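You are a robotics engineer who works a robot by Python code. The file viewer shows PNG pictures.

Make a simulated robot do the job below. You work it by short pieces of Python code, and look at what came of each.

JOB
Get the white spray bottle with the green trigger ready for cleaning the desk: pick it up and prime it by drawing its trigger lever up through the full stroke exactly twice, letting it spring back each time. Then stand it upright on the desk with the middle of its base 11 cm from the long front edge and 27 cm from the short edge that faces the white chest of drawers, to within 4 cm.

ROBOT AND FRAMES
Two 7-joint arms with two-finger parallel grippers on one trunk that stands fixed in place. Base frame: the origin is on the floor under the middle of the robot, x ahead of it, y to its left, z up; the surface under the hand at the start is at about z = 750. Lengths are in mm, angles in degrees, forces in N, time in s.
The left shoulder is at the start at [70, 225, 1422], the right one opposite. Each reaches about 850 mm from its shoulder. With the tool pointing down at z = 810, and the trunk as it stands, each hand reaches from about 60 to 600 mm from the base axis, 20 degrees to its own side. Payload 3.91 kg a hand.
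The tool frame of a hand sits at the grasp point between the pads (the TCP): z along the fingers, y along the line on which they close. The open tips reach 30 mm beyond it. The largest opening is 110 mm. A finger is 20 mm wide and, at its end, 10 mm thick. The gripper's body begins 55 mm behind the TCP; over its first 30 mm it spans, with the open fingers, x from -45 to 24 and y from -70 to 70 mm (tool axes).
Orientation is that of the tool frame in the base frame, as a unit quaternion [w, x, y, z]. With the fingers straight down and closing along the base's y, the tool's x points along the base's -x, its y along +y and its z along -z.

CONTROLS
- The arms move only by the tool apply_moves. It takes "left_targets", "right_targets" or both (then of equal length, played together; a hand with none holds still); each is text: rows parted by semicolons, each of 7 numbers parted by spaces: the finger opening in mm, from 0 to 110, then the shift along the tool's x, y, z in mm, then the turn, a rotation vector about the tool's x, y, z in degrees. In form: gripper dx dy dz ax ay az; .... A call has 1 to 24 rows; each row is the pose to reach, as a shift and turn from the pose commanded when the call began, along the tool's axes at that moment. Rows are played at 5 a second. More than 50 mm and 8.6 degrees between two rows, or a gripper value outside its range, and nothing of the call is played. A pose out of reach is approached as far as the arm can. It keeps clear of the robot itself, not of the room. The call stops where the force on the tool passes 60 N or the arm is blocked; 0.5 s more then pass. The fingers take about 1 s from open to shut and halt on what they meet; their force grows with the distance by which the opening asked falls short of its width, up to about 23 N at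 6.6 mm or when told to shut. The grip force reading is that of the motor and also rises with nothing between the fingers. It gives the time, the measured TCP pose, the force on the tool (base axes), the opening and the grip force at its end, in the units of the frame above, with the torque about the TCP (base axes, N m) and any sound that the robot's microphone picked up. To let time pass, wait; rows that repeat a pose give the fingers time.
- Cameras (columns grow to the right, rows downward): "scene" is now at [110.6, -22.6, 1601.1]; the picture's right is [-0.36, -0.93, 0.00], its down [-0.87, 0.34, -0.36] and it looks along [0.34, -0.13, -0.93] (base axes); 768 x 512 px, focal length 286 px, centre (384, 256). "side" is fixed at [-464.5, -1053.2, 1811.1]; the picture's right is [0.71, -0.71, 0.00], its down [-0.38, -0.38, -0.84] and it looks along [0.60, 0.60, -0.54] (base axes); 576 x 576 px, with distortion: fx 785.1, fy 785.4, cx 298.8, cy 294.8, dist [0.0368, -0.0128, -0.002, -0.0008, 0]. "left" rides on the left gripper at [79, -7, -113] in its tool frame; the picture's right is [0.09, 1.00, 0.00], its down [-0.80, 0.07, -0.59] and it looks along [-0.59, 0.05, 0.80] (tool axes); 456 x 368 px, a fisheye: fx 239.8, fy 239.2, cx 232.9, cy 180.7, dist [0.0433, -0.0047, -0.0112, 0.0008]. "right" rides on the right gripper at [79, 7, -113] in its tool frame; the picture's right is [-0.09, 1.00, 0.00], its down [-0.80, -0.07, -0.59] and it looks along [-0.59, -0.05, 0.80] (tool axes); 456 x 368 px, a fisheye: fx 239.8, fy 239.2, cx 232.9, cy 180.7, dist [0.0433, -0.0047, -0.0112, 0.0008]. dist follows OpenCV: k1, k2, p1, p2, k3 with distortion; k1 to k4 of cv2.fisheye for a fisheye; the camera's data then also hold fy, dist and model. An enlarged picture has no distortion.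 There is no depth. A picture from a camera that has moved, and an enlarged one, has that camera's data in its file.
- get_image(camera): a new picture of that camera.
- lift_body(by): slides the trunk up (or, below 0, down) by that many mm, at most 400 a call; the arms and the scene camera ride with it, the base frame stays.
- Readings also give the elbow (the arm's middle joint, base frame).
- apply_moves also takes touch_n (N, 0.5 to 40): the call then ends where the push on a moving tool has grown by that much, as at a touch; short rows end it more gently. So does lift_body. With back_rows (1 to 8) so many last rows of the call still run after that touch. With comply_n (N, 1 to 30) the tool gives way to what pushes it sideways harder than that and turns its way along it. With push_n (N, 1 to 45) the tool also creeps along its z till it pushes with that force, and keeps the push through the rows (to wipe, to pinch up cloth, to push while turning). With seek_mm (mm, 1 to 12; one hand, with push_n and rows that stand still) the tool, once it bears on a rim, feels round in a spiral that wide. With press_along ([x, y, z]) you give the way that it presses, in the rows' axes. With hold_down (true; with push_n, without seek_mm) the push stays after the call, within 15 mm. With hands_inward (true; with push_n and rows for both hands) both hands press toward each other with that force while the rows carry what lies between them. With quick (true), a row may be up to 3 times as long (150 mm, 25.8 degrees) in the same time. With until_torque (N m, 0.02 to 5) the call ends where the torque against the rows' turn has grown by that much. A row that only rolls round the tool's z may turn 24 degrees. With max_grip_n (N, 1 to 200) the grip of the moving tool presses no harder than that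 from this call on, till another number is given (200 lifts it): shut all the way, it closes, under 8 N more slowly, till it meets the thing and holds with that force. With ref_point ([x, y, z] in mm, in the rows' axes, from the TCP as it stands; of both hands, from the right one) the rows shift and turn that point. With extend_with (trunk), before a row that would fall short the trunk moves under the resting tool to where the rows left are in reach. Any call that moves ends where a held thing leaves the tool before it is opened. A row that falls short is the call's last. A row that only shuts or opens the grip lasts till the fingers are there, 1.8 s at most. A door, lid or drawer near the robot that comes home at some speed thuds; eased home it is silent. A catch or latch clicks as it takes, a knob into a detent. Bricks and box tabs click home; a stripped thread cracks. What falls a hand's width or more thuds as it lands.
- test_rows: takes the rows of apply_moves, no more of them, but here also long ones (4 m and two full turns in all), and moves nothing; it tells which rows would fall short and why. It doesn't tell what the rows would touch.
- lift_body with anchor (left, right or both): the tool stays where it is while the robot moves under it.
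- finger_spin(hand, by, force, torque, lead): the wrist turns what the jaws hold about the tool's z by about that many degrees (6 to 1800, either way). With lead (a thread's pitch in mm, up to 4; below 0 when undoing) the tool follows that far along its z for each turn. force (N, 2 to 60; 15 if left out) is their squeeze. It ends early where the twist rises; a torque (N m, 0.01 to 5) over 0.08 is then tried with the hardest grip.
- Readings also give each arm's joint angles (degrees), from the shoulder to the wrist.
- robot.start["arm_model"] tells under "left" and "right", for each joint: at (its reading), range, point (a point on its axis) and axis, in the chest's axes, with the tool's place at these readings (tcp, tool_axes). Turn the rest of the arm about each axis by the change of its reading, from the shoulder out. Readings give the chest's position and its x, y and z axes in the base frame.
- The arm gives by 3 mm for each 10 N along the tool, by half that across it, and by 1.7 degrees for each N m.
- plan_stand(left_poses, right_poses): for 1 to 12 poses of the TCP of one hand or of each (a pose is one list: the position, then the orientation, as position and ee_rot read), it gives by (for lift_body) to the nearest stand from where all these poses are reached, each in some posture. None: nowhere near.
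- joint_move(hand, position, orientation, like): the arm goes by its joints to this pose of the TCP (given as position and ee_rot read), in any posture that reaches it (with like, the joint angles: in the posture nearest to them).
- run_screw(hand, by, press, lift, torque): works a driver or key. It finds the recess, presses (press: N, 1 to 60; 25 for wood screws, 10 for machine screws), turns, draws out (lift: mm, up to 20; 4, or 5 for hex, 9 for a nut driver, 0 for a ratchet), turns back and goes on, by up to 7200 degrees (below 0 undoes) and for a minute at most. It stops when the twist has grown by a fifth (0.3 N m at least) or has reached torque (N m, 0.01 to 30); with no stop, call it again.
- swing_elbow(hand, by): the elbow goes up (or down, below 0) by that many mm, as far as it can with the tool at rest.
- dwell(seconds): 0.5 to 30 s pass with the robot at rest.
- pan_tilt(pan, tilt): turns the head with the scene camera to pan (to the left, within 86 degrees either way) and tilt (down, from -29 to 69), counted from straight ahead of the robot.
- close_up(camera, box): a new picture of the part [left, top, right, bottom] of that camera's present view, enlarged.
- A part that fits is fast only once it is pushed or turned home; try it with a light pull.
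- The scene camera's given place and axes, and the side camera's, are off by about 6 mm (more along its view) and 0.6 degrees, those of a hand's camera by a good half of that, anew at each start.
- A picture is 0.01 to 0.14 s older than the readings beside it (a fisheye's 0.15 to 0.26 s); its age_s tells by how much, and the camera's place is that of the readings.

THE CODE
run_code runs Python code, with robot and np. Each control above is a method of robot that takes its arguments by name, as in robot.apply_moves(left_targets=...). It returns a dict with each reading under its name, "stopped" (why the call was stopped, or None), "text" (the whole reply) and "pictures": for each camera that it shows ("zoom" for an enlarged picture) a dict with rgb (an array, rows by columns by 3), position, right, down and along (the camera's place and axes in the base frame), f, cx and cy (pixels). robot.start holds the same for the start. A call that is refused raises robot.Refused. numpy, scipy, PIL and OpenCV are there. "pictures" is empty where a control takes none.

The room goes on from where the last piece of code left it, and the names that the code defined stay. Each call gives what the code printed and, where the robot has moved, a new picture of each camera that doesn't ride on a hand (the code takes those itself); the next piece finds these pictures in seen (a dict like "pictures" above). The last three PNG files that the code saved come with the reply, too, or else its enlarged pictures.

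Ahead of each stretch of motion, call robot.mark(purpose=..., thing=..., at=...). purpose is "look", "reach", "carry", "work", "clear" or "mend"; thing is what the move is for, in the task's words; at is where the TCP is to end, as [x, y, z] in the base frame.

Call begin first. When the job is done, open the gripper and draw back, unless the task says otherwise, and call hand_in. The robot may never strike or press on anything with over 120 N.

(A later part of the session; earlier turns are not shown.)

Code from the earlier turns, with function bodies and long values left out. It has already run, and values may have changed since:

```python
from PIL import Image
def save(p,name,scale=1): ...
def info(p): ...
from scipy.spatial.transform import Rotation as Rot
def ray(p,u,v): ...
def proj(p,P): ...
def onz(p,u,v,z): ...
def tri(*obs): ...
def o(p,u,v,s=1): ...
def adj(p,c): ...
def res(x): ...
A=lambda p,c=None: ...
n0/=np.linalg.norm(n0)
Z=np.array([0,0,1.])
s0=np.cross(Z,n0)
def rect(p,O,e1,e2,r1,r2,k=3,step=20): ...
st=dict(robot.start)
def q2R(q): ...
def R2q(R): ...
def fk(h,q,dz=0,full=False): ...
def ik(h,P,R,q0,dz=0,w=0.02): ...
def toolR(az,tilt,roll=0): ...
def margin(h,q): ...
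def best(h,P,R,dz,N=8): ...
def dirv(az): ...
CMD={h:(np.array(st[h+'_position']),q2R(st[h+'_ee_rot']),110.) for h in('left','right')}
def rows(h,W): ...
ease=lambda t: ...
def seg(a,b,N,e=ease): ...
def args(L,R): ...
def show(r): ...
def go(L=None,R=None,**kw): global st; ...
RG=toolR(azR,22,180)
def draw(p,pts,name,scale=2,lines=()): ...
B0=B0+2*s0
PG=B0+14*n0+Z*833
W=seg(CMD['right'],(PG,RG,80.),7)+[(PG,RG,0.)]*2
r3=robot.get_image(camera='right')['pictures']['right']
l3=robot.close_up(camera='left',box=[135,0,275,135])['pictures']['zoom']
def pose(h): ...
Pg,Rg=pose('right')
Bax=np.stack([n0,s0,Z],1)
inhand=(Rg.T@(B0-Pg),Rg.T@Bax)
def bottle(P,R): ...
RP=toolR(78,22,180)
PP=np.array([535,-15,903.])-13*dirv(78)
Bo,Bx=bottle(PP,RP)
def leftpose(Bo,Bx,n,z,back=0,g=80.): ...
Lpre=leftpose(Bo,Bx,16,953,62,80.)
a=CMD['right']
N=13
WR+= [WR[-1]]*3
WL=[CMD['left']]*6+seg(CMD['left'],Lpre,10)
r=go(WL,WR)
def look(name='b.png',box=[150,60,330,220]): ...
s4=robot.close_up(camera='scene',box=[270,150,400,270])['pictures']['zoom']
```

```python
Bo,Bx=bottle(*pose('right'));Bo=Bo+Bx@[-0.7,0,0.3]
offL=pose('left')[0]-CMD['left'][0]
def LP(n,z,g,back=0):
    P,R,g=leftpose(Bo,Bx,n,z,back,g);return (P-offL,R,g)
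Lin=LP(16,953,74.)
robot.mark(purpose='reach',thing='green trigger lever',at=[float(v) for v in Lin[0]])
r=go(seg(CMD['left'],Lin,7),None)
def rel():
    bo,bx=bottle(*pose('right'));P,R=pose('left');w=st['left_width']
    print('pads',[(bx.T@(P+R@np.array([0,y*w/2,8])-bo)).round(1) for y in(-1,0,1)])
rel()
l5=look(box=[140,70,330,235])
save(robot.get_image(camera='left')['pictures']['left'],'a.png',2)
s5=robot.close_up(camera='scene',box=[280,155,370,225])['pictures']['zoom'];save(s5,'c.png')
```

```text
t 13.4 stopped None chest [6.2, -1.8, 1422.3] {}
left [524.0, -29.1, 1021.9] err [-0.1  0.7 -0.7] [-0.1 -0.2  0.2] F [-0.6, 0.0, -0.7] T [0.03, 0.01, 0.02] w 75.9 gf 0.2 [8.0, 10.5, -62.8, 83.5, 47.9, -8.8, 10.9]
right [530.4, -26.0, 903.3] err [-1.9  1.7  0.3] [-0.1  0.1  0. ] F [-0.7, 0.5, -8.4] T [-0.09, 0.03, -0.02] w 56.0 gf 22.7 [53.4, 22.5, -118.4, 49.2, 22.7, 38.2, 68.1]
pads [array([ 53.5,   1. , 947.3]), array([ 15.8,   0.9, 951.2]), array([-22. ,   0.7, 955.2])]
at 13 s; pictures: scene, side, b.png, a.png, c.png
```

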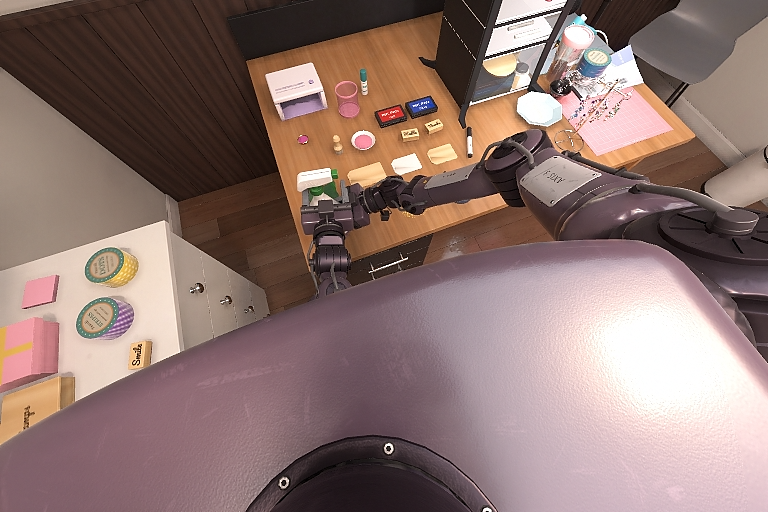

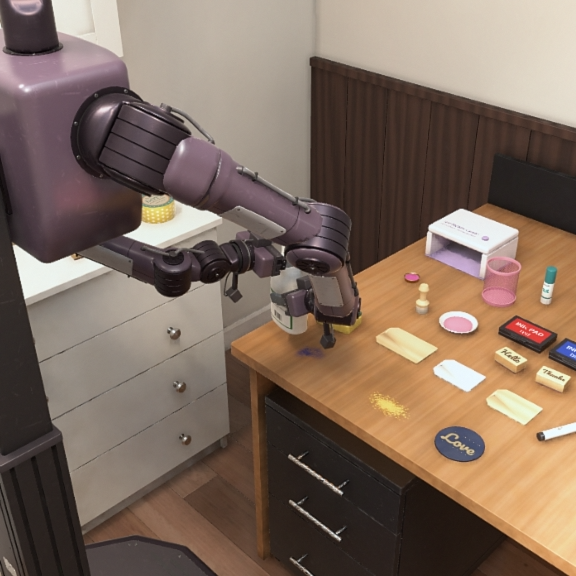

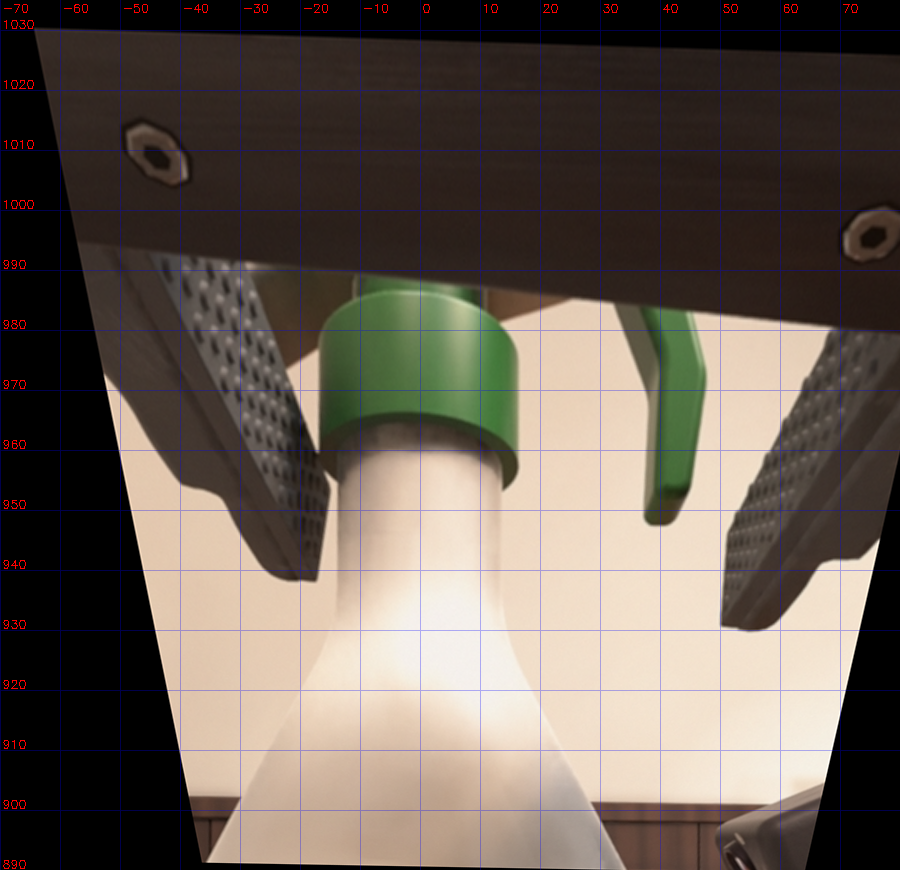

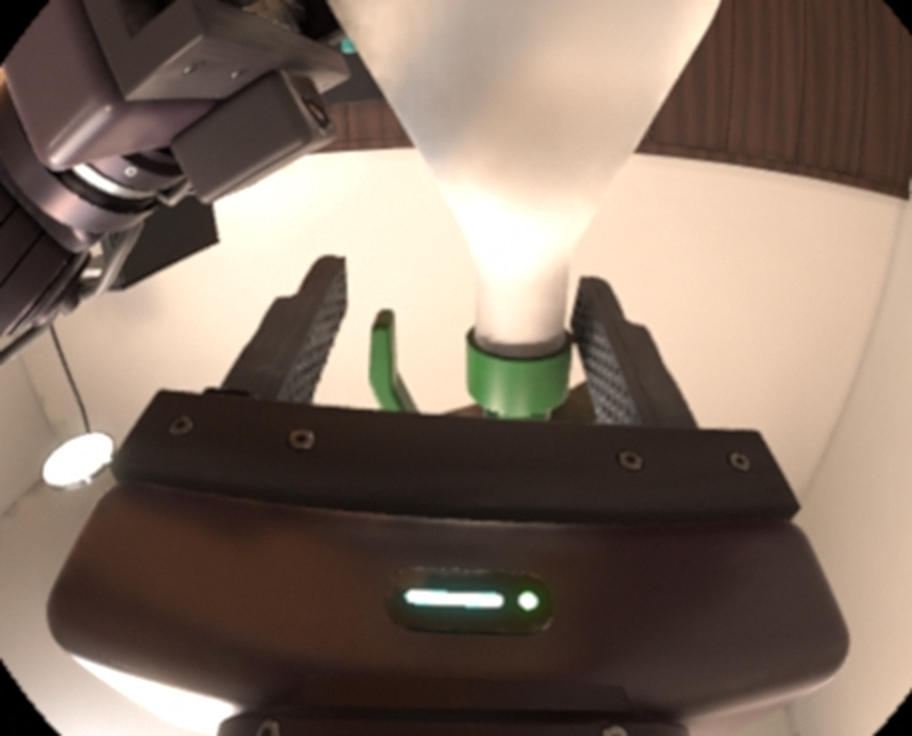

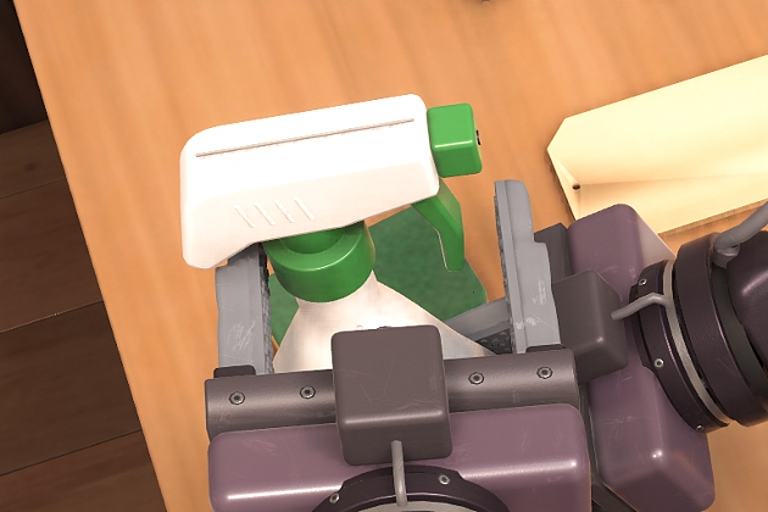

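```python
Bo,Bx=bottle(*pose('right'));offL=pose('left')[0]-CMD['left'][0]
cmd=[70,66,62,58.5,55,51.5,48,44.5,41,37.5,34,30,30]
nn=[15.6,15,14.5,14,12.6,11.1,9.6,8.1,6.7,5.6,5.3,5.3,5.3]
zz=[952,952.8,953.2,953.3,953.4,953.6,953.7,953.9,954,954.1,954.2,954.2,954.2]
W=[LP(a,b,c) for a,b,c in zip(nn,zz,cmd)]
robot.mark(purpose='work',thing='green trigger lever',at=[float(v) for v in W[-1][0]])
r=go(W,None);rel();print(r['text'])
l6=look(box=[140,70,330,235])
s6=robot.close_up(camera='scene',box=[280,155,370,225])['pictures']['zoom'];save(s6,'c.png')
```

```text
t 16.6 stopped None chest [6.1, -1.5, 1422.1] {'heard': 'click'}
left [524.2, -17.1, 1025.1] err [-1.2  2.3 -0.5] [-0.3  0.2  0.3] F [0.6, -1.3, -1.7] T [-0.02, 0.01, 0.06] w 49.2 gf 21.2 [8.3, 12.7, -63.2, 85.3, 47.9, -10.0, 12.3]
right [531.1, -26.0, 903.2] err [-1.2  1.7  0.2] [-0.2 -0.  -0.1] F [-0.7, 0.3, -3.0] T [-0.16, -0.02, -0.07] w 56.0 gf 22.7 [53.6, 22.6, -118.6, 49.7, 22.8, 37.8, 68.0]
pads [array([ 28.7,  -1.5, 952. ]), array([  4.2,  -1.7, 954.5]), array([-20.3,  -1.9, 956.9])]
time_s: 16.6
left_position: [524.2, -17.1, 1025.1]
left_ee_rot: [0.655, 0.109, 0.747, -0.029]
left_contact_force: [0.6, -1.3, -1.7]
left_mean force: [0.92, -0.88, -0.68]
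left_ft_torque: [-0.02, 0.01, 0.06]
left_width: 49.2
left_finger_force: 21.2
left_joint angles: [8.3, 12.7, -63.2, 85.3, 47.9, -10.0, 12.3]
left_elbow: [124.9, 272.9, 1129.4]
right_position: [531.1, -26.0, 903.2]
right_ee_rot: [0.434, -0.522, 0.645, 0.35]
right_contact_force: [-0.7, 0.3, -3.0]
right_mean force: [-0.76, 1.03, -2.64]
right_ft_torque: [-0.16, -0.02, -0.07]
right_width: 56.0
right_finger_force: 22.7
right_joint angles: [53.6, 22.6, -118.6, 49.7, 22.8, 37.8, 68.0]
right_elbow: [290.8, -326.5, 1247.7]
left joints allow a turn about the tool's z of: [230.0, -140.0]
trunk travel left (down, up): [-917.0, 23.0]
chest position: [6.1, -1.5, 1422.1]
chest axes: [[1.0, 0.0, -0.0045], [0.0, 1.0, 0.0006], [0.0045, -0.0006, 1.0]]
head pan, tilt: [-21.2, 68.5]
heard: click
at 17 s; pictures: scene, side, b.png, c.png
```

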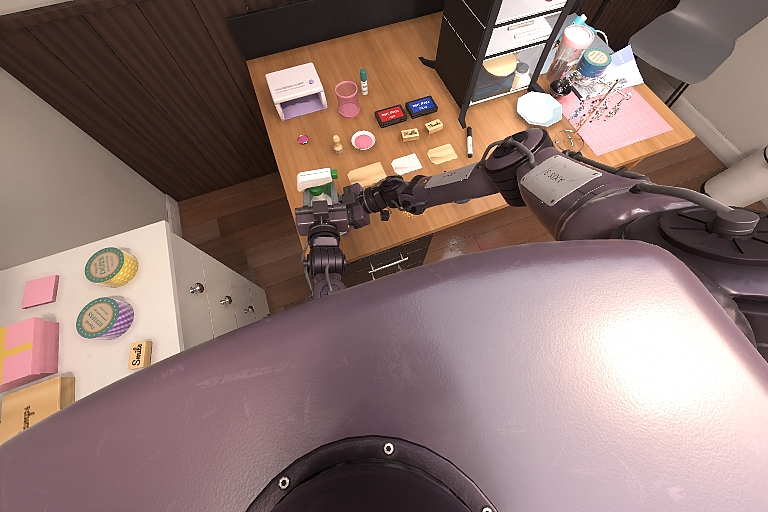

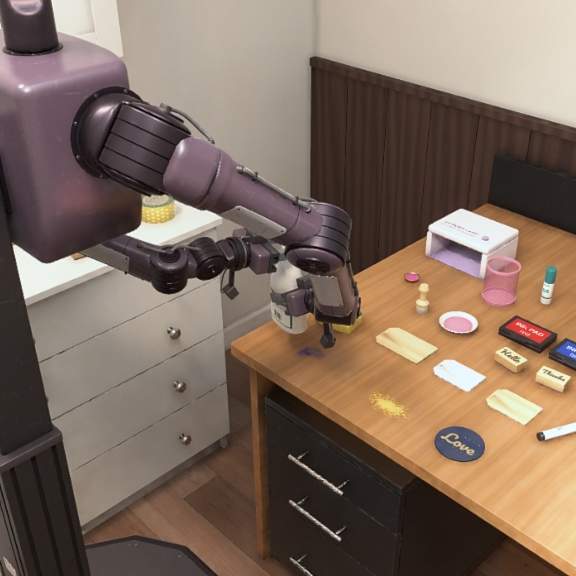

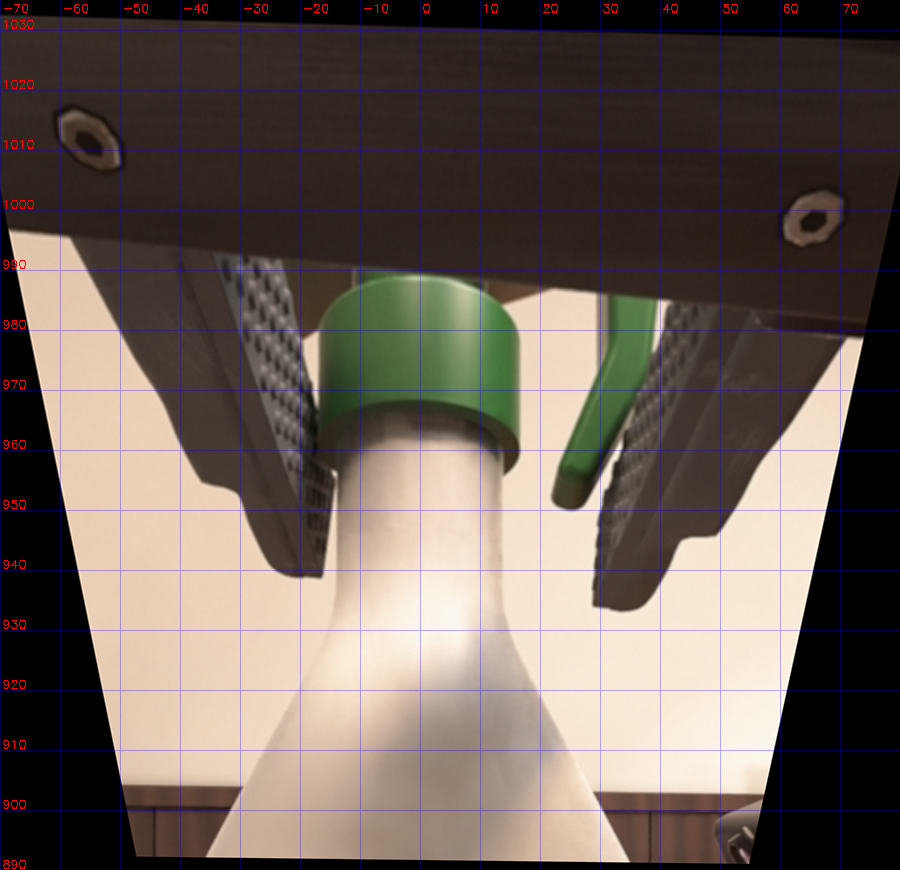

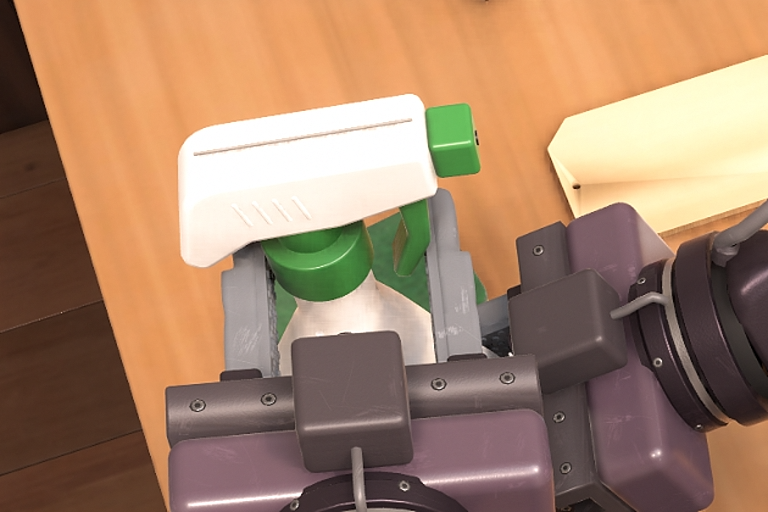

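```python
r=go([LP(6,954,45.),LP(6.5,954,45.)],None);rel();print(r.get('left_mean force'),r.get('right_mean force'))
l7=look(box=[140,70,330,235])
```

```text
t 17.4 stopped None chest [6.1, -1.6, 1422.1] {}
left [525.2, -18.2, 1025.1] err [ 0.   2.4 -0.3] [0.3 0.1 0.3] F [1.4, 0.5, -0.8] T [0.03, 0.01, 0.04] w 49.2 gf 13.7 [8.4, 12.4, -63.3, 85.0, 48.3, -10.1, 11.6]
right [532.5, -25.8, 903.9] err [0.2 1.9 0.9] [0.  0.1 0.1] F [0.4, -0.3, -3.6] T [0.03, -0.02, -0.05] w 56.0 gf 22.6 [53.4, 22.7, -118.4, 49.4, 22.9, 38.2, 68.0]
pads [array([ 29.5,  -2.1, 951.2]), array([  5.1,  -2.2, 953.7]), array([-19.4,  -2.3, 956.3])]
None None
at 17 s; pictures: scene, side, b.png
```

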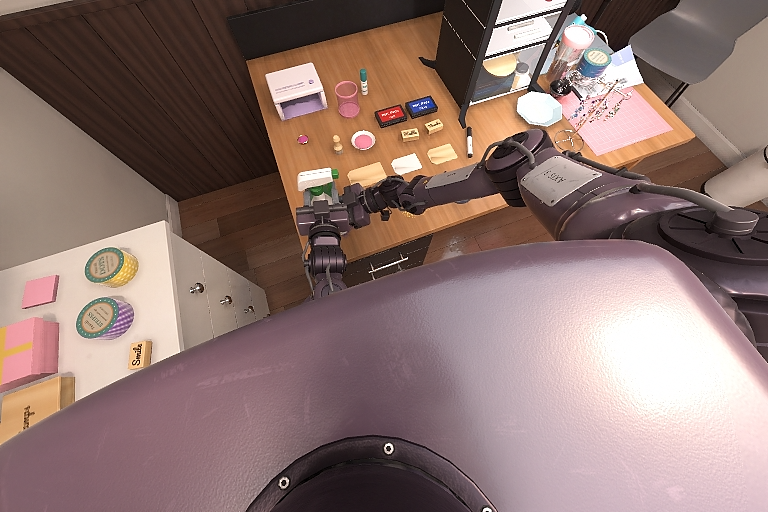

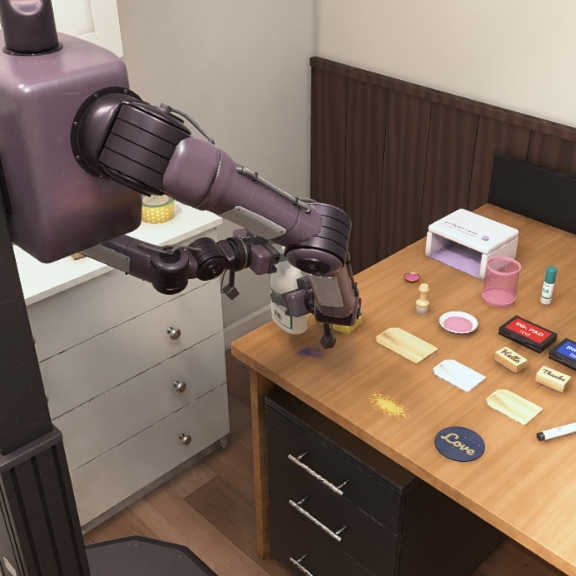

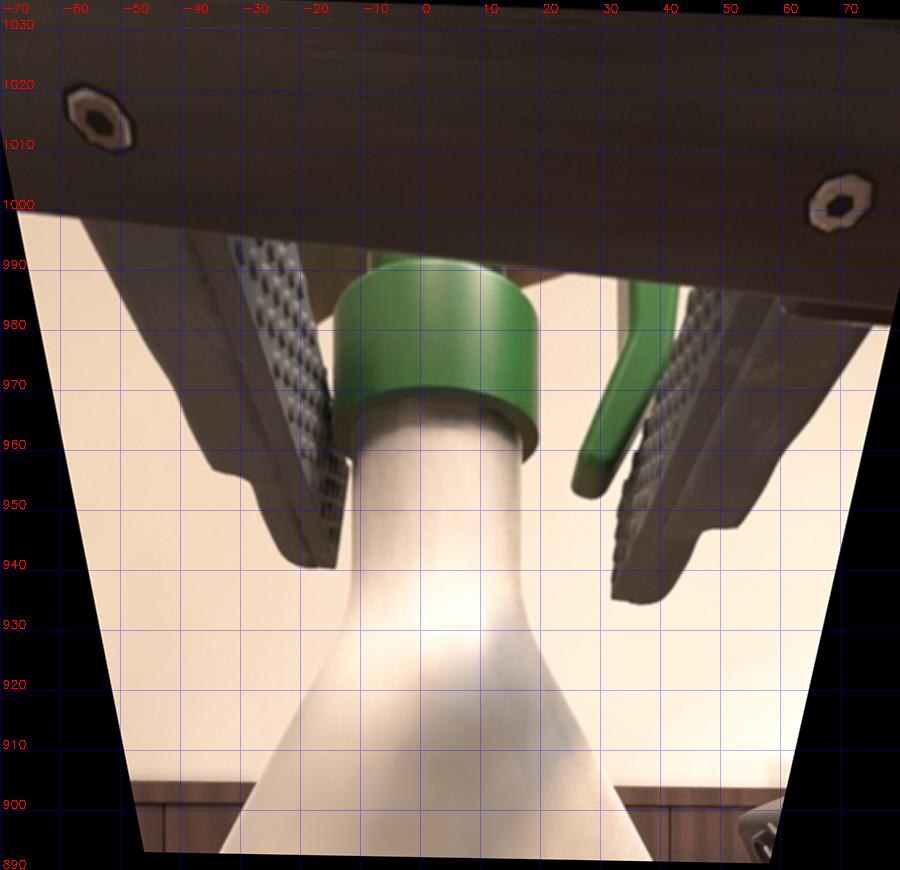

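```python
cmd=[51,55,59,63,67,71,72]
nn=[7,8.2,10,12,13.6,14.6,14.8]
zz=[954,954,953.8,953.6,953.4,953.3,953.3]
W=[LP(a,b,c) for a,b,c in zip(nn,zz,cmd)]
robot.mark(purpose='work',thing='green trigger lever',at=[float(v) for v in W[-1][0]])
r=go(W,None);rel()
l8=look(box=[140,70,330,235])
s8=robot.close_up(camera='scene',box=[280,155,370,225])['pictures']['zoom'];save(s8,'c.png')
```

```text
t 19.2 stopped None chest [6.1, -1.7, 1422.1] {}
left [521.1, -26.3, 1024.9] err [-2.4  2.4  0.2] [0.3 0.1 0.2] F [0.9, -0.4, -0.5] T [-0.02, 0.04, 0.03] w 71.8 gf 0.1 [8.4, 11.2, -63.7, 84.4, 48.5, -9.8, 11.1]
right [530.6, -25.0, 903.8] err [-1.7  2.7  0.8] [-0.1  0.1  0. ] F [0.2, 0.7, -8.1] T [-0.12, 0.01, -0.01] w 56.0 gf 22.5 [53.4, 22.5, -118.4, 49.2, 22.7, 38.2, 68.1]
pads [array([ 50.2,  -2.3, 949.8]), array([ 14.5,  -2.4, 953.7]), array([-21.2,  -2.5, 957.5])]
at 19 s; pictures: scene, side, b.png, c.png
```

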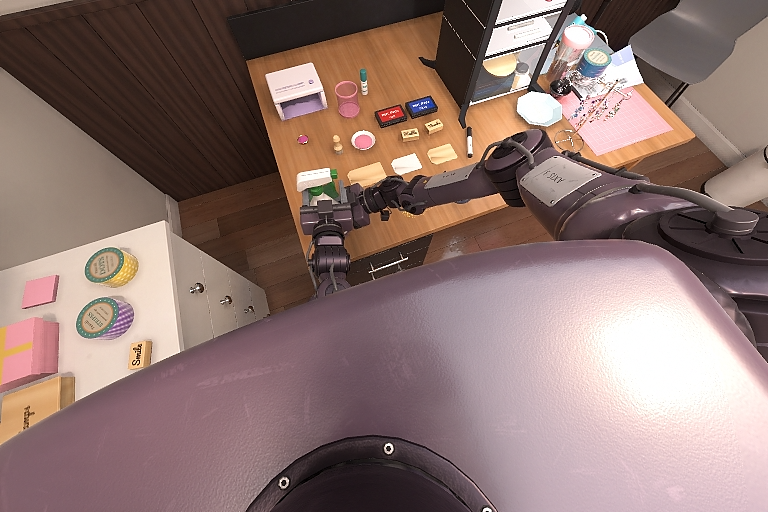

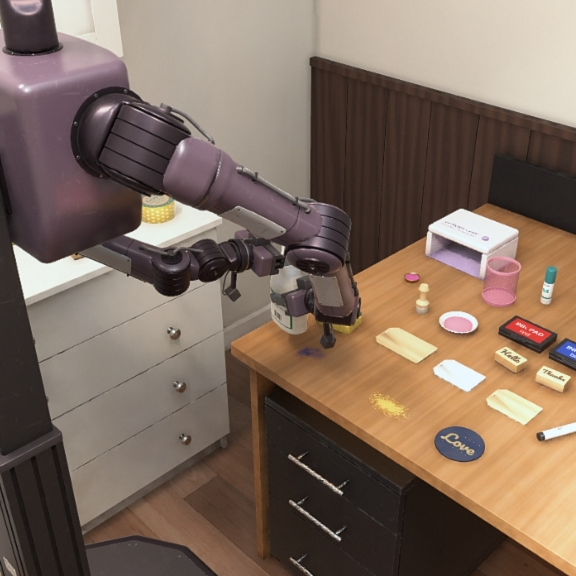

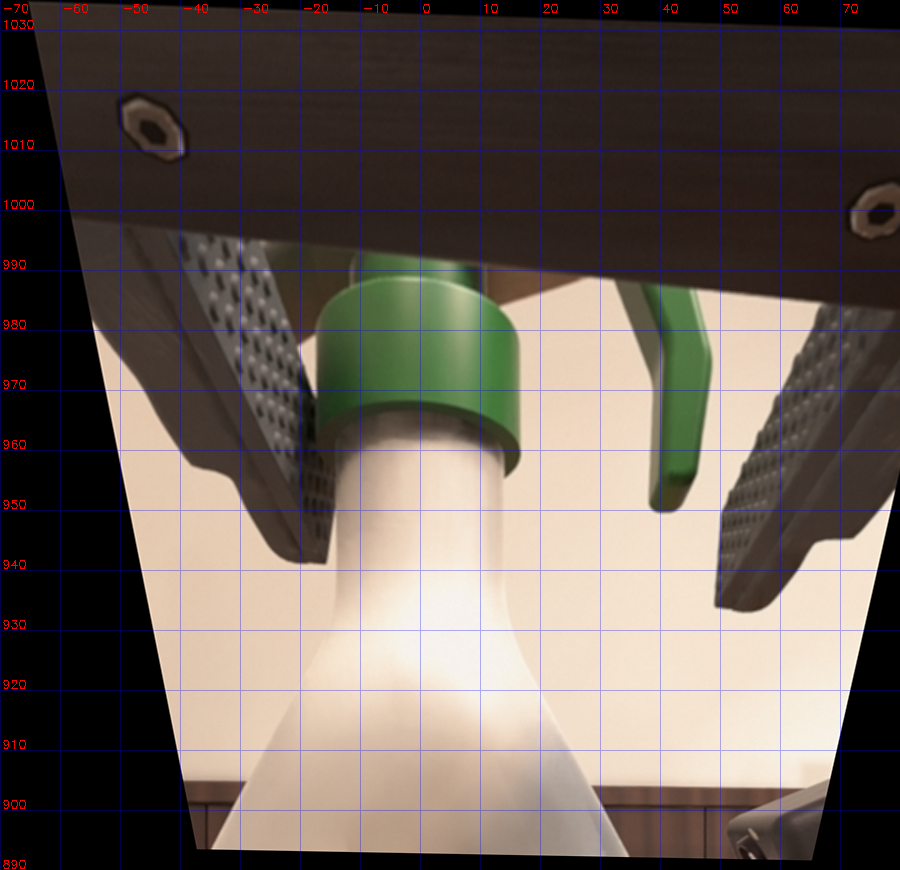

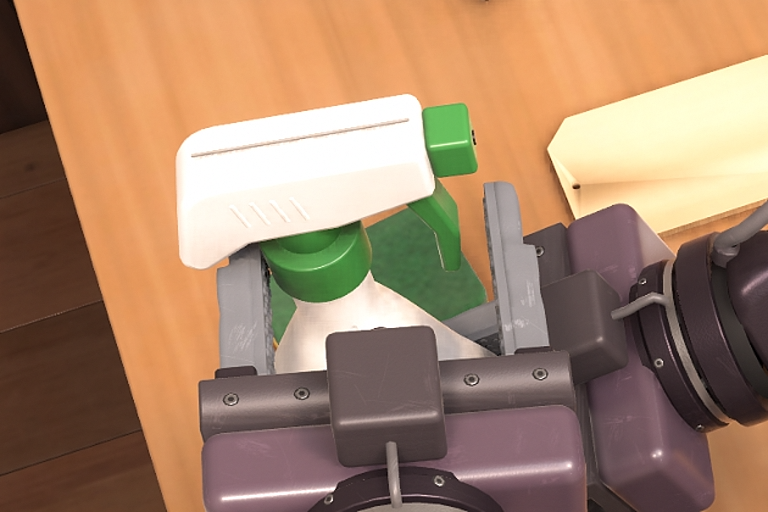

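```python
cmd=[66,62,58.5,55,51.5,48,44.5,44.5,44.5,44.5]
nn=[14.8,14.6,14.2,12.8,11.3,9.8,8.3,7.2,7,7]
zz=[953.3,953.3,953.3,953.4,953.6,953.7,953.9,954,954,954]
W=[LP(a,b,c) for a,b,c in zip(nn,zz,cmd)]
robot.mark(purpose='work',thing='green trigger lever',at=[float(v) for v in W[-1][0]])
r=go(W,None);rel()
l9=look(box=[140,70,330,235])
s9=robot.close_up(camera='scene',box=[280,155,370,225])['pictures']['zoom'];save(s9,'c.png')
```

```text
t 22.4 stopped None chest [6.1, -1.6, 1422.1] {'heard': 'click'}
left [523.3, -20.2, 1024.3] err [-1.8  0.9 -1.1] [-0.3  0.2  0.3] F [-0.4, -0.5, -1.5] T [-0.01, 0.06, 0.07] w 49.4 gf 18.8 [8.2, 12.1, -63.1, 85.0, 48.0, -9.8, 11.9]
right [532.7, -25.8, 902.9] err [ 0.4  1.9 -0.1] [-0.   0.1 -0.3] F [-0.2, -0.3, -2.4] T [-0.1, 0.07, -0.07] w 56.0 gf 23.3 [53.5, 22.6, -118.5, 49.6, 22.7, 37.9, 68.1]
pads [array([ 32.2,  -3.5, 951.6]), array([  7.6,  -3.8, 954. ]), array([-17. ,  -4. , 956.4])]
at 22 s; pictures: scene, side, b.png, c.png
```

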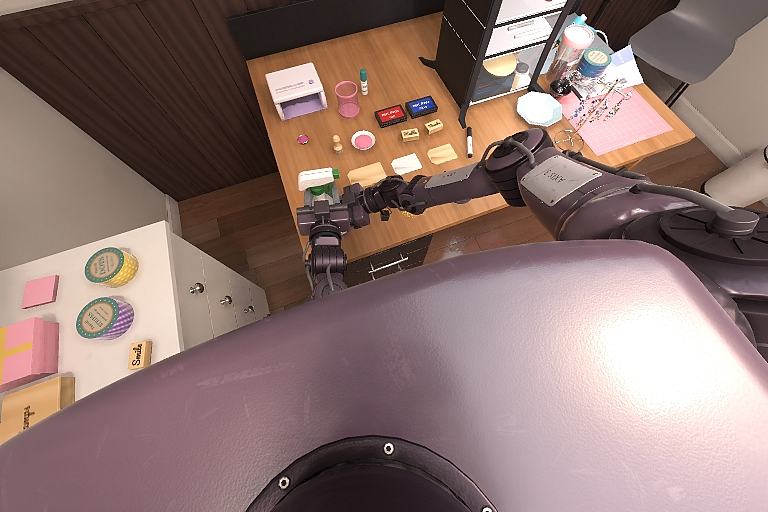

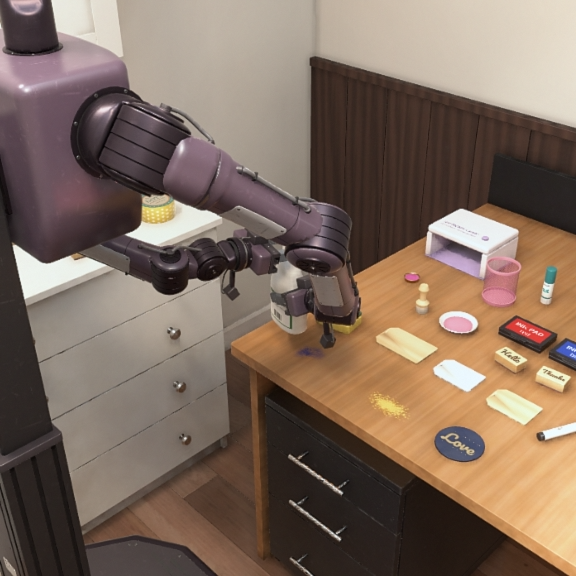

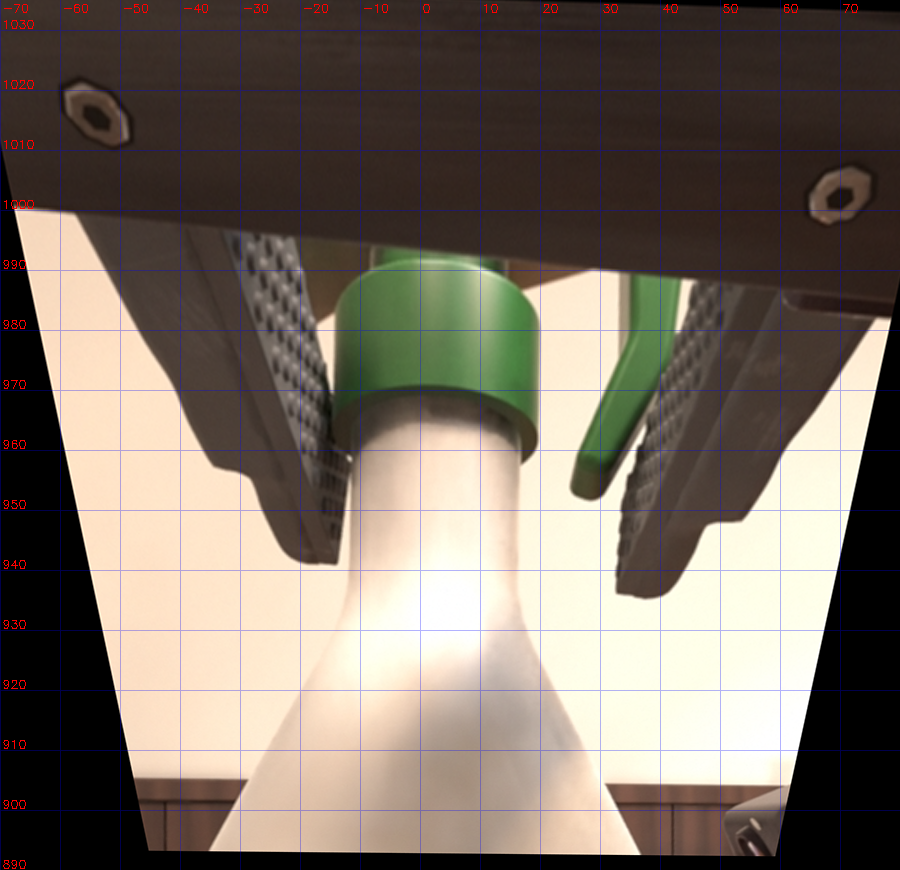

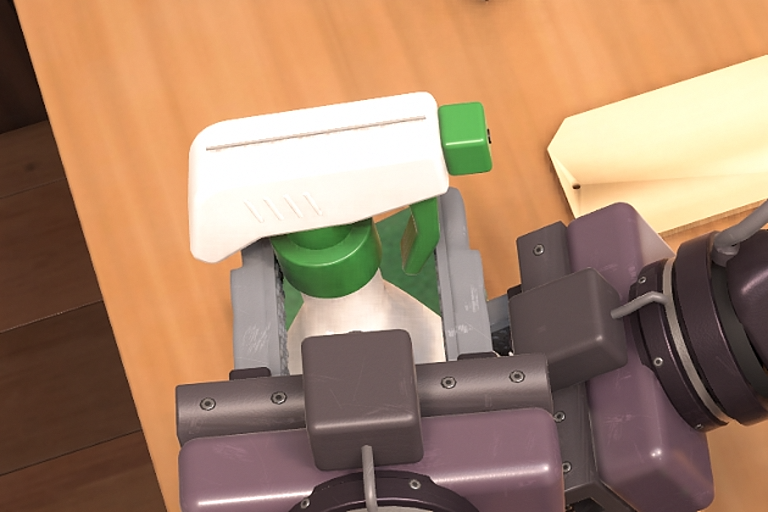

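```python
cmd=[51,55,59,63,67,71,75,75,75]
nn=[7.3,8.4,10,12,13.6,14.8,15.5,15.8,15.8]
zz=[954,954,953.8,953.6,953.3,953,952.5,952,952]
W=[LP(a,b,c) for a,b,c in zip(nn,zz,cmd)]
p0,Rl,_=W[-1];p1=p0-60*Rl[:,2];p2=p0-105*Rl[:,2];p3=p0-110*Rl[:,2]+np.array([0,45,0])
def bez(ps,t):
    ps=[np.array(p,float) for p in ps]
    while len(ps)>1: ps=[a+(b-a)*t for a,b in zip(ps,ps[1:])]
    return ps[0]
W=W[:-1]+[(bez([p0,p1,p2,p2,p3],ease(i/12)),Rl,75.) for i in range(1,13)]
for w in W[8:]: print((Bx.T@(w[0]+offL+Rl@[0,-37.5,30]-Bo)).round(1),end=' ')
robot.mark(purpose='clear',thing='green trigger lever',at=[float(v) for v in W[-1][0]])
r=go(W,None);rel()
l10=look(box=[80,60,280,220])
s10=robot.close_up(camera='scene',box=[270,150,400,270])['pictures']['zoom'];save(s10,'c.png')
r10=robot.get_image(camera='right')['pictures']['right']
Image.fromarray(np.hstack([r3['rgb'],r10['rgb']]).astype(np.uint8)).resize((1368,552)).save('a.png')
```

```text
[ 52.8  17.1 945.7] [ 53.    4.7 947.4] [ 53.3 -12.8 949.9] [ 53.4 -32.2 952.6] [ 53.  -50.4 955.1] [ 51.3 -65.4 957.1] [ 47.5 -76.3 958.6] [ 41.  -83.7 959.4] [ 32.  -88.8 959.8] [ 22.  -92.6 960.1] [ 13.7 -95.3 960.2] [ 10.3 -96.4 960.2] t 27.5 stopped None chest [5.4, -1.1, 1422.6] {}
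left [415.9, 36.6, 1038.5] err [-0.4  0.4 -0.1] [-0.1 -0.1 -0.2] F [0.4, 0.5, -0.7] T [-0.03, 0.0, 0.01] w 75.1 gf 0.0 [-4.7, 27.3, -68.1, 105.2, 57.3, -5.9, 7.1]
right [530.7, -25.6, 903.8] err [-1.6  2.1  0.8] [-0.2  0.1 -0. ] F [-0.2, 0.2, -8.2] T [-0.13, 0.04, -0.01] w 56.0 gf 22.7 [53.3, 22.3, -118.4, 48.9, 22.7, 38.3, 68.1]
pads [array([  11.9, -118.6,  963.6]), array([ -25.5, -118.5,  967.5]), array([ -62.8, -118.5,  971.4])]
at 28 s; pictures: scene, side, b.png, c.png, a.png
```

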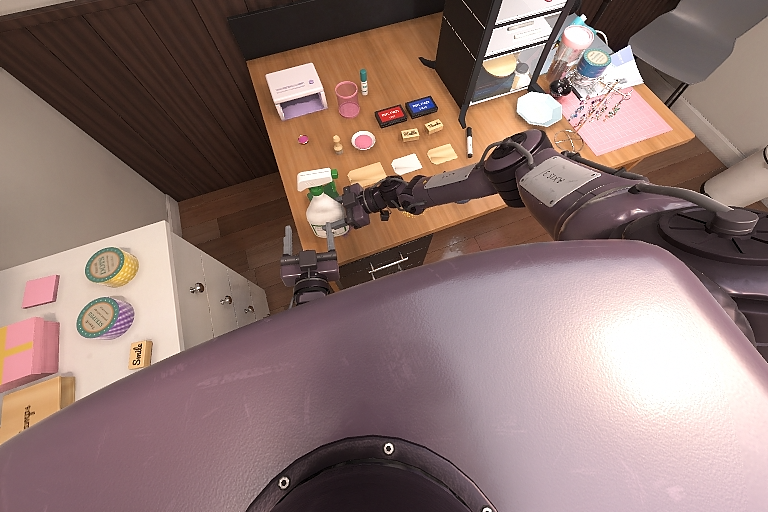

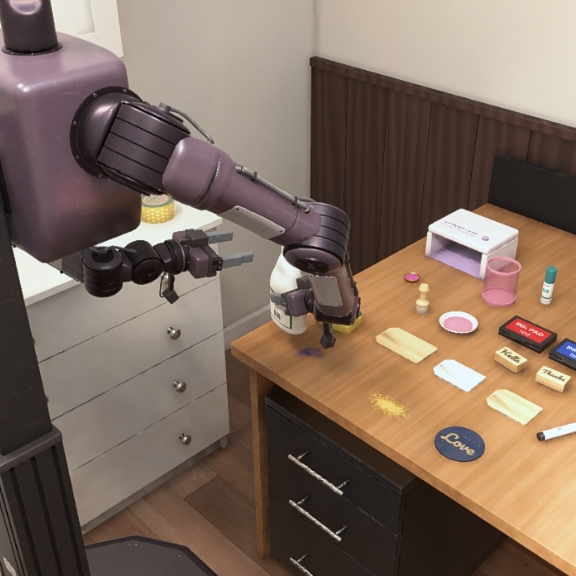

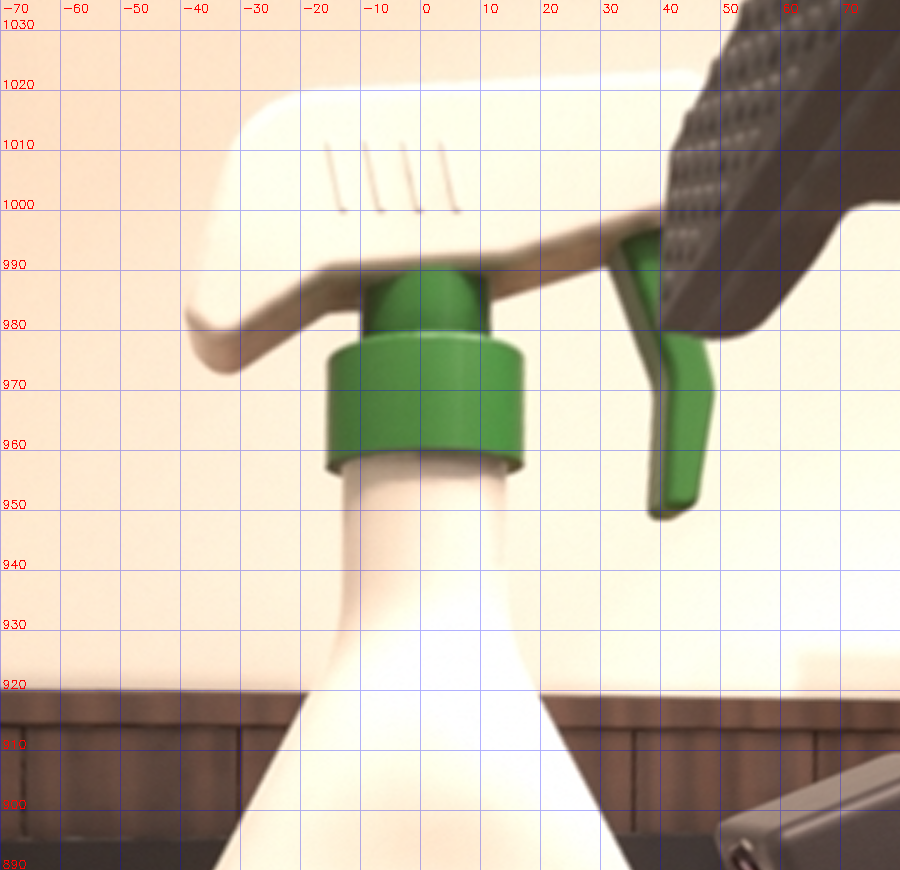

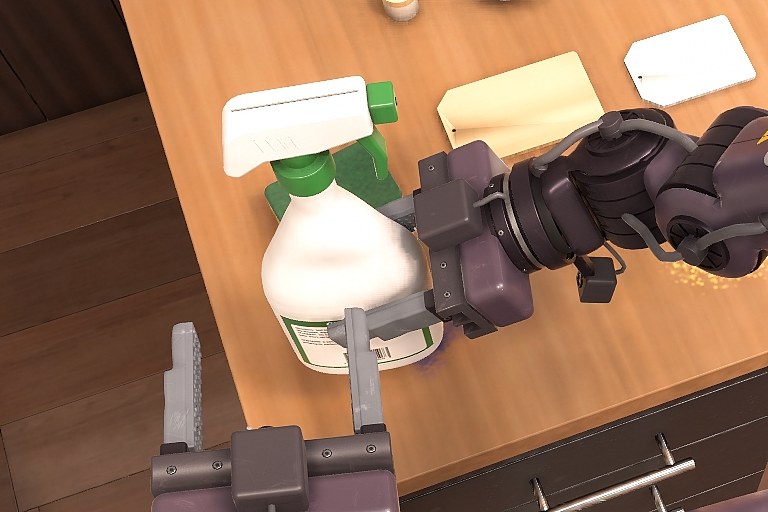

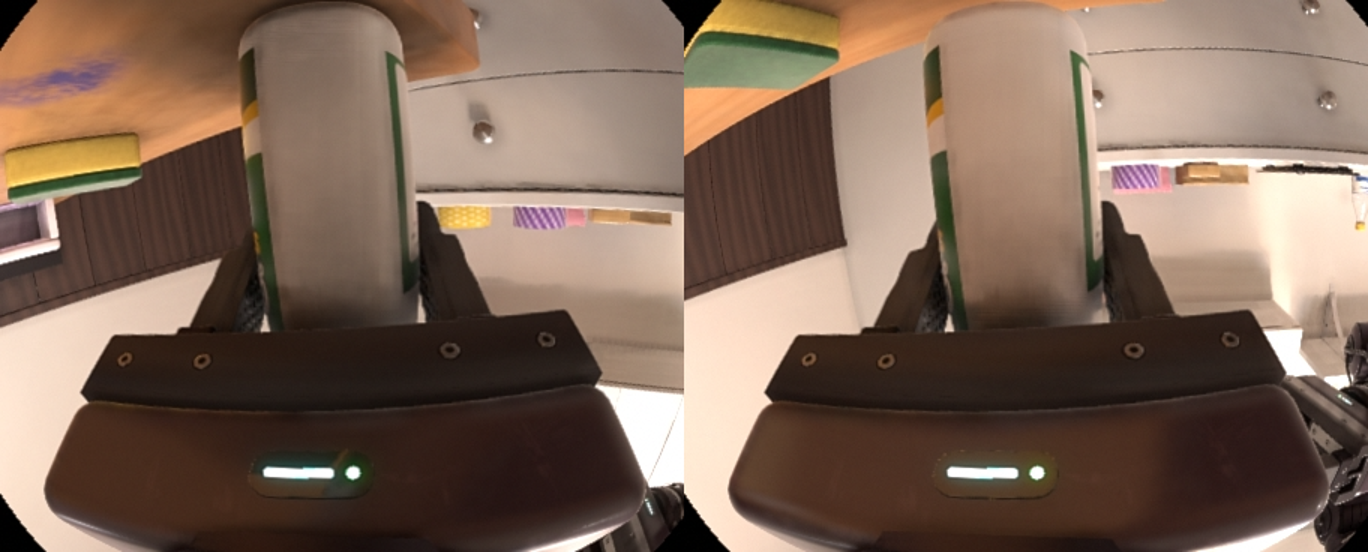

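```python
G=np.array([561,-174,0.]);azP=42
RF=toolR(azP,22,180);PF=G-11.6*dirv(azP)+Z*833
a=CMD['right'];N=15;Pa=PF+Z*8
ps=[a[0],a[0]+(Pa-a[0])*[.6,.6,0],np.r_[Pa[:2],a[0][2]-10],Pa]
W=[(bez(ps,ease(i/N)),toolR(78+(azP-78)*ease(min(1,i/13)),22,180),0.) for i in range(1,N+1)]
t=robot.test_rows(**args(None,W+[(PF-Z*5,RF,0.),(PF-110*RF[:,2],RF,100.)]))['text'];print(t)
if t.strip()=='every row is in reach':
    robot.mark(purpose='carry',thing='white spray bottle',at=[float(v) for v in PF])
    r=go(None,W)
    if not r['stopped'] and np.linalg.norm(np.array(r['right_position'])-Pa)<5:
        r=go(None,seg(CMD['right'],(PF-Z*4,RF,0.),5,lambda t:t),touch_n=6);print(r['text'])
save(robot.close_up(camera='scene',box=[320,140,450,260])['pictures']['zoom'],'c.png')
save(robot.get_image(camera='right')['pictures']['right'],'a.png',2)
```

```text
every row is in reach
t 30.8 stopped None chest [4.9, -1.8, 1421.0] {}
left [414.7, 36.1, 1038.8] err [-1.6 -0.1  0.2] [-0.1 -0.2 -0. ] F [-0.1, -0.7, 0.3] T [0.0, -0.02, -0.01] w 75.1 gf 0.1 [-4.7, 27.4, -68.1, 105.3, 57.3, -6.1, 7.0]
right [550.4, -180.3, 843.2] err [-2.   1.5  2.2] [-0.1 -0.   0.1] F [-0.1, -0.9, -9.0] T [-0.08, 0.07, 0.01] w 56.0 gf 22.8 [35.7, 30.0, -103.6, 42.9, 35.8, 21.7, 74.5]
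t 32.5 stopped stopped in row 5 (right hand): the force on the tool changed by as much as was asked; the commanded pose now lies on the row's line, as far along as the tool got chest [4.8, -1.9, 1420.9] {}
left [415.0, 36.0, 1038.9] err [-1.3 -0.2  0.3] [-0.1 -0.2 -0. ] F [-0.5, -0.3, 1.0] T [0.01, 0.04, 0.01] w 75.1 gf 0.0 [-4.6, 27.3, -68.1, 105.3, 57.2, -6.1, 7.0]
right [551.8, -179.2, 833.9] err [0. 0. 0.] [0. 0. 0.] F [0.4, -0.7, -6.8] T [0.03, 0.04, 0.03] w 56.0 gf 23.1 [34.2, 27.4, -102.0, 38.2, 35.9, 24.0, 74.7]
time_s: 32.5
left_position: [415.0, 36.0, 1038.9]
left_ee_rot: [0.657, 0.112, 0.745, -0.029]
left_contact_force: [-0.5, -0.3, 1.0]
left_ft_torque: [0.01, 0.04, 0.01]
left_width: 75.1
left_finger_force: 0.0
left_joint angles: [-4.6, 27.3, -68.1, 105.3, 57.2, -6.1, 7.0]
left_elbow: [55.3, 344.0, 1147.6]
right_position: [551.8, -179.2, 833.9]
right_ee_rot: [0.523, -0.297, 0.773, 0.201]
right_contact_force: [0.4, -0.7, -6.8]
right_ft_torque: [0.03, 0.04, 0.03]
right_width: 56.0
right_finger_force: 23.1
right_joint angles: [34.2, 27.4, -102.0, 38.2, 35.9, 24.0, 74.7]
right_elbow: [220.5, -345.9, 1192.3]
right joints allow a turn about the tool's z of: [280.0, -280.0]
trunk travel left (down, up): [-917.0, 23.0]
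chest position: [4.8, -1.9, 1420.9]
chest axes: [[1.0, 0.0, -0.0035], [0.0, 1.0, 0.001], [0.0035, -0.001, 1.0]]
head pan, tilt: [-21.2, 68.5]
stopped in row 5 (right hand): the force on the tool changed by as much as was asked; the commanded pose now lies on the row's line, as far along as the tool got
at 33 s; pictures: scene, side, c.png, a.png
```

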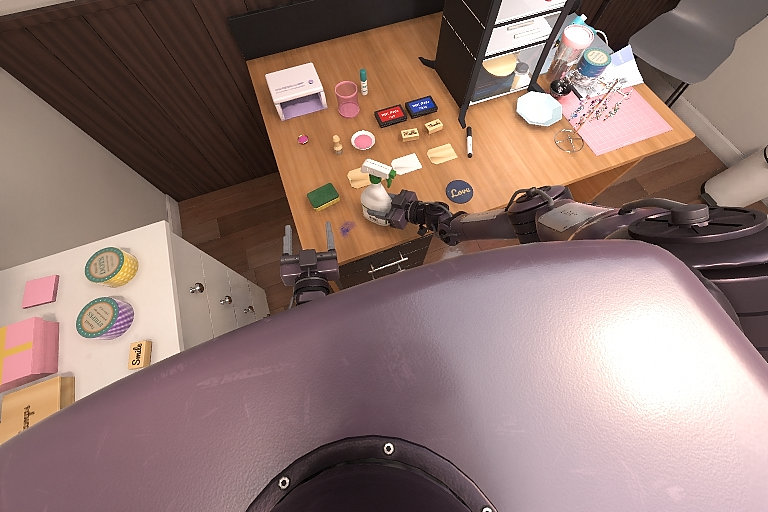

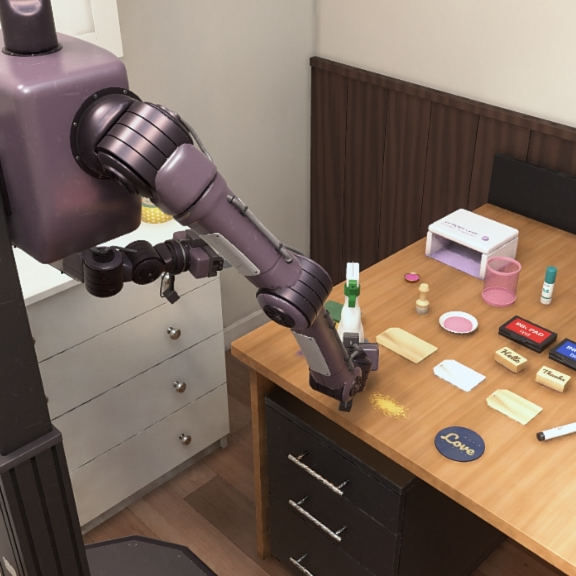

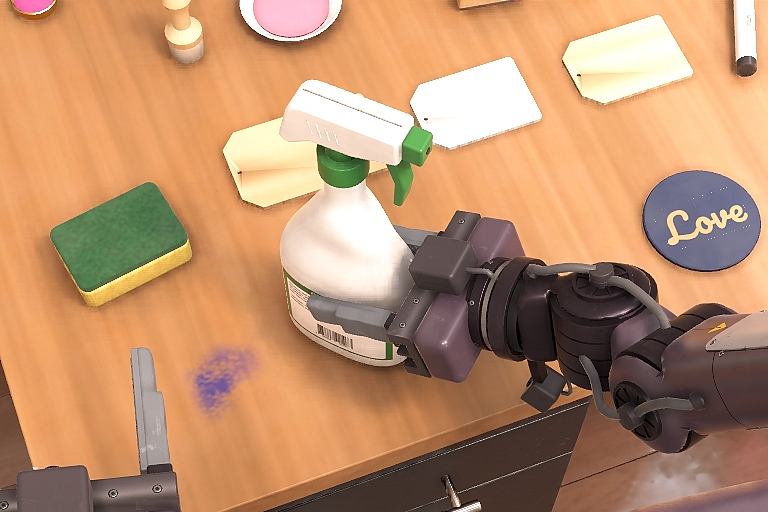

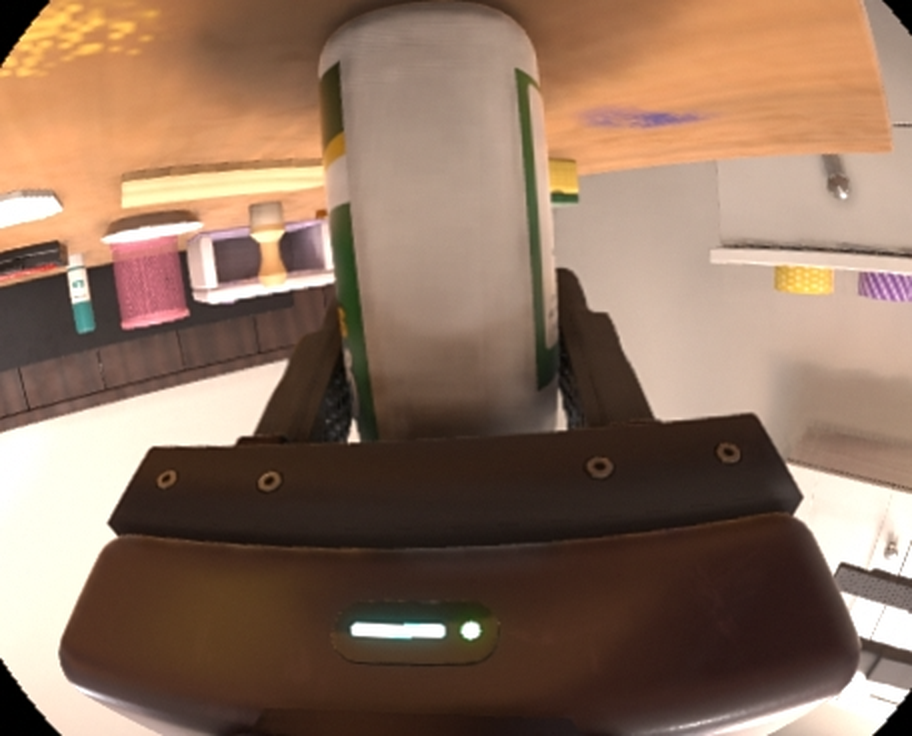

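```python
P0,R0,_=CMD['right'];P1=P0-Z*1.2
Pe=P1-140*R0[:,2]
robot.mark(purpose='clear',thing='white spray bottle',at=[float(v) for v in Pe])
W=[(P1,R0,0.),(P1,R0,95.)]+seg((P1,R0,95.),(Pe,R0,110.),10)
r=go(None,W)
f1=robot.close_up(camera='scene',box=[280,140,450,285])['pictures']['zoom'];save(f1,'a.png')
f2=robot.close_up(camera='side',box=[290,245,420,375])['pictures']['zoom'];save(f2,'b.png')
f3=robot.get_image(camera='right')['pictures']['right']
Image.fromarray(rect(A(f1,'scene'),np.array([450,95,752.]),np.array([0,-1.,0]),np.array([1.,0,0]),(-30,370),(-30,230),2.6,20)).save('c.png')
```

```text
t 36.1 stopped None chest [3.3, -2.1, 1421.9] {}
left [414.4, 36.1, 1039.0] err [-1.9 -0.1  0.4] [-0.  -0.2  0.1] F [-0.1, 0.0, 0.3] T [0.03, 0.04, -0.02] w 75.1 gf 0.1 [-4.6, 27.3, -68.0, 105.0, 57.1, -6.1, 7.3]
right [454.5, -266.8, 884.5] err [-0.8 -0.6 -0.3] [-0.2 -0.  -0.3] F [0.2, -1.4, -0.1] T [0.0, -0.03, -0.01] w 108.4 gf 0.1 [34.9, 53.9, -109.0, 69.9, 42.8, 20.0, 69.4]
at 36 s; pictures: scene, side, a.png, b.png, c.png
```

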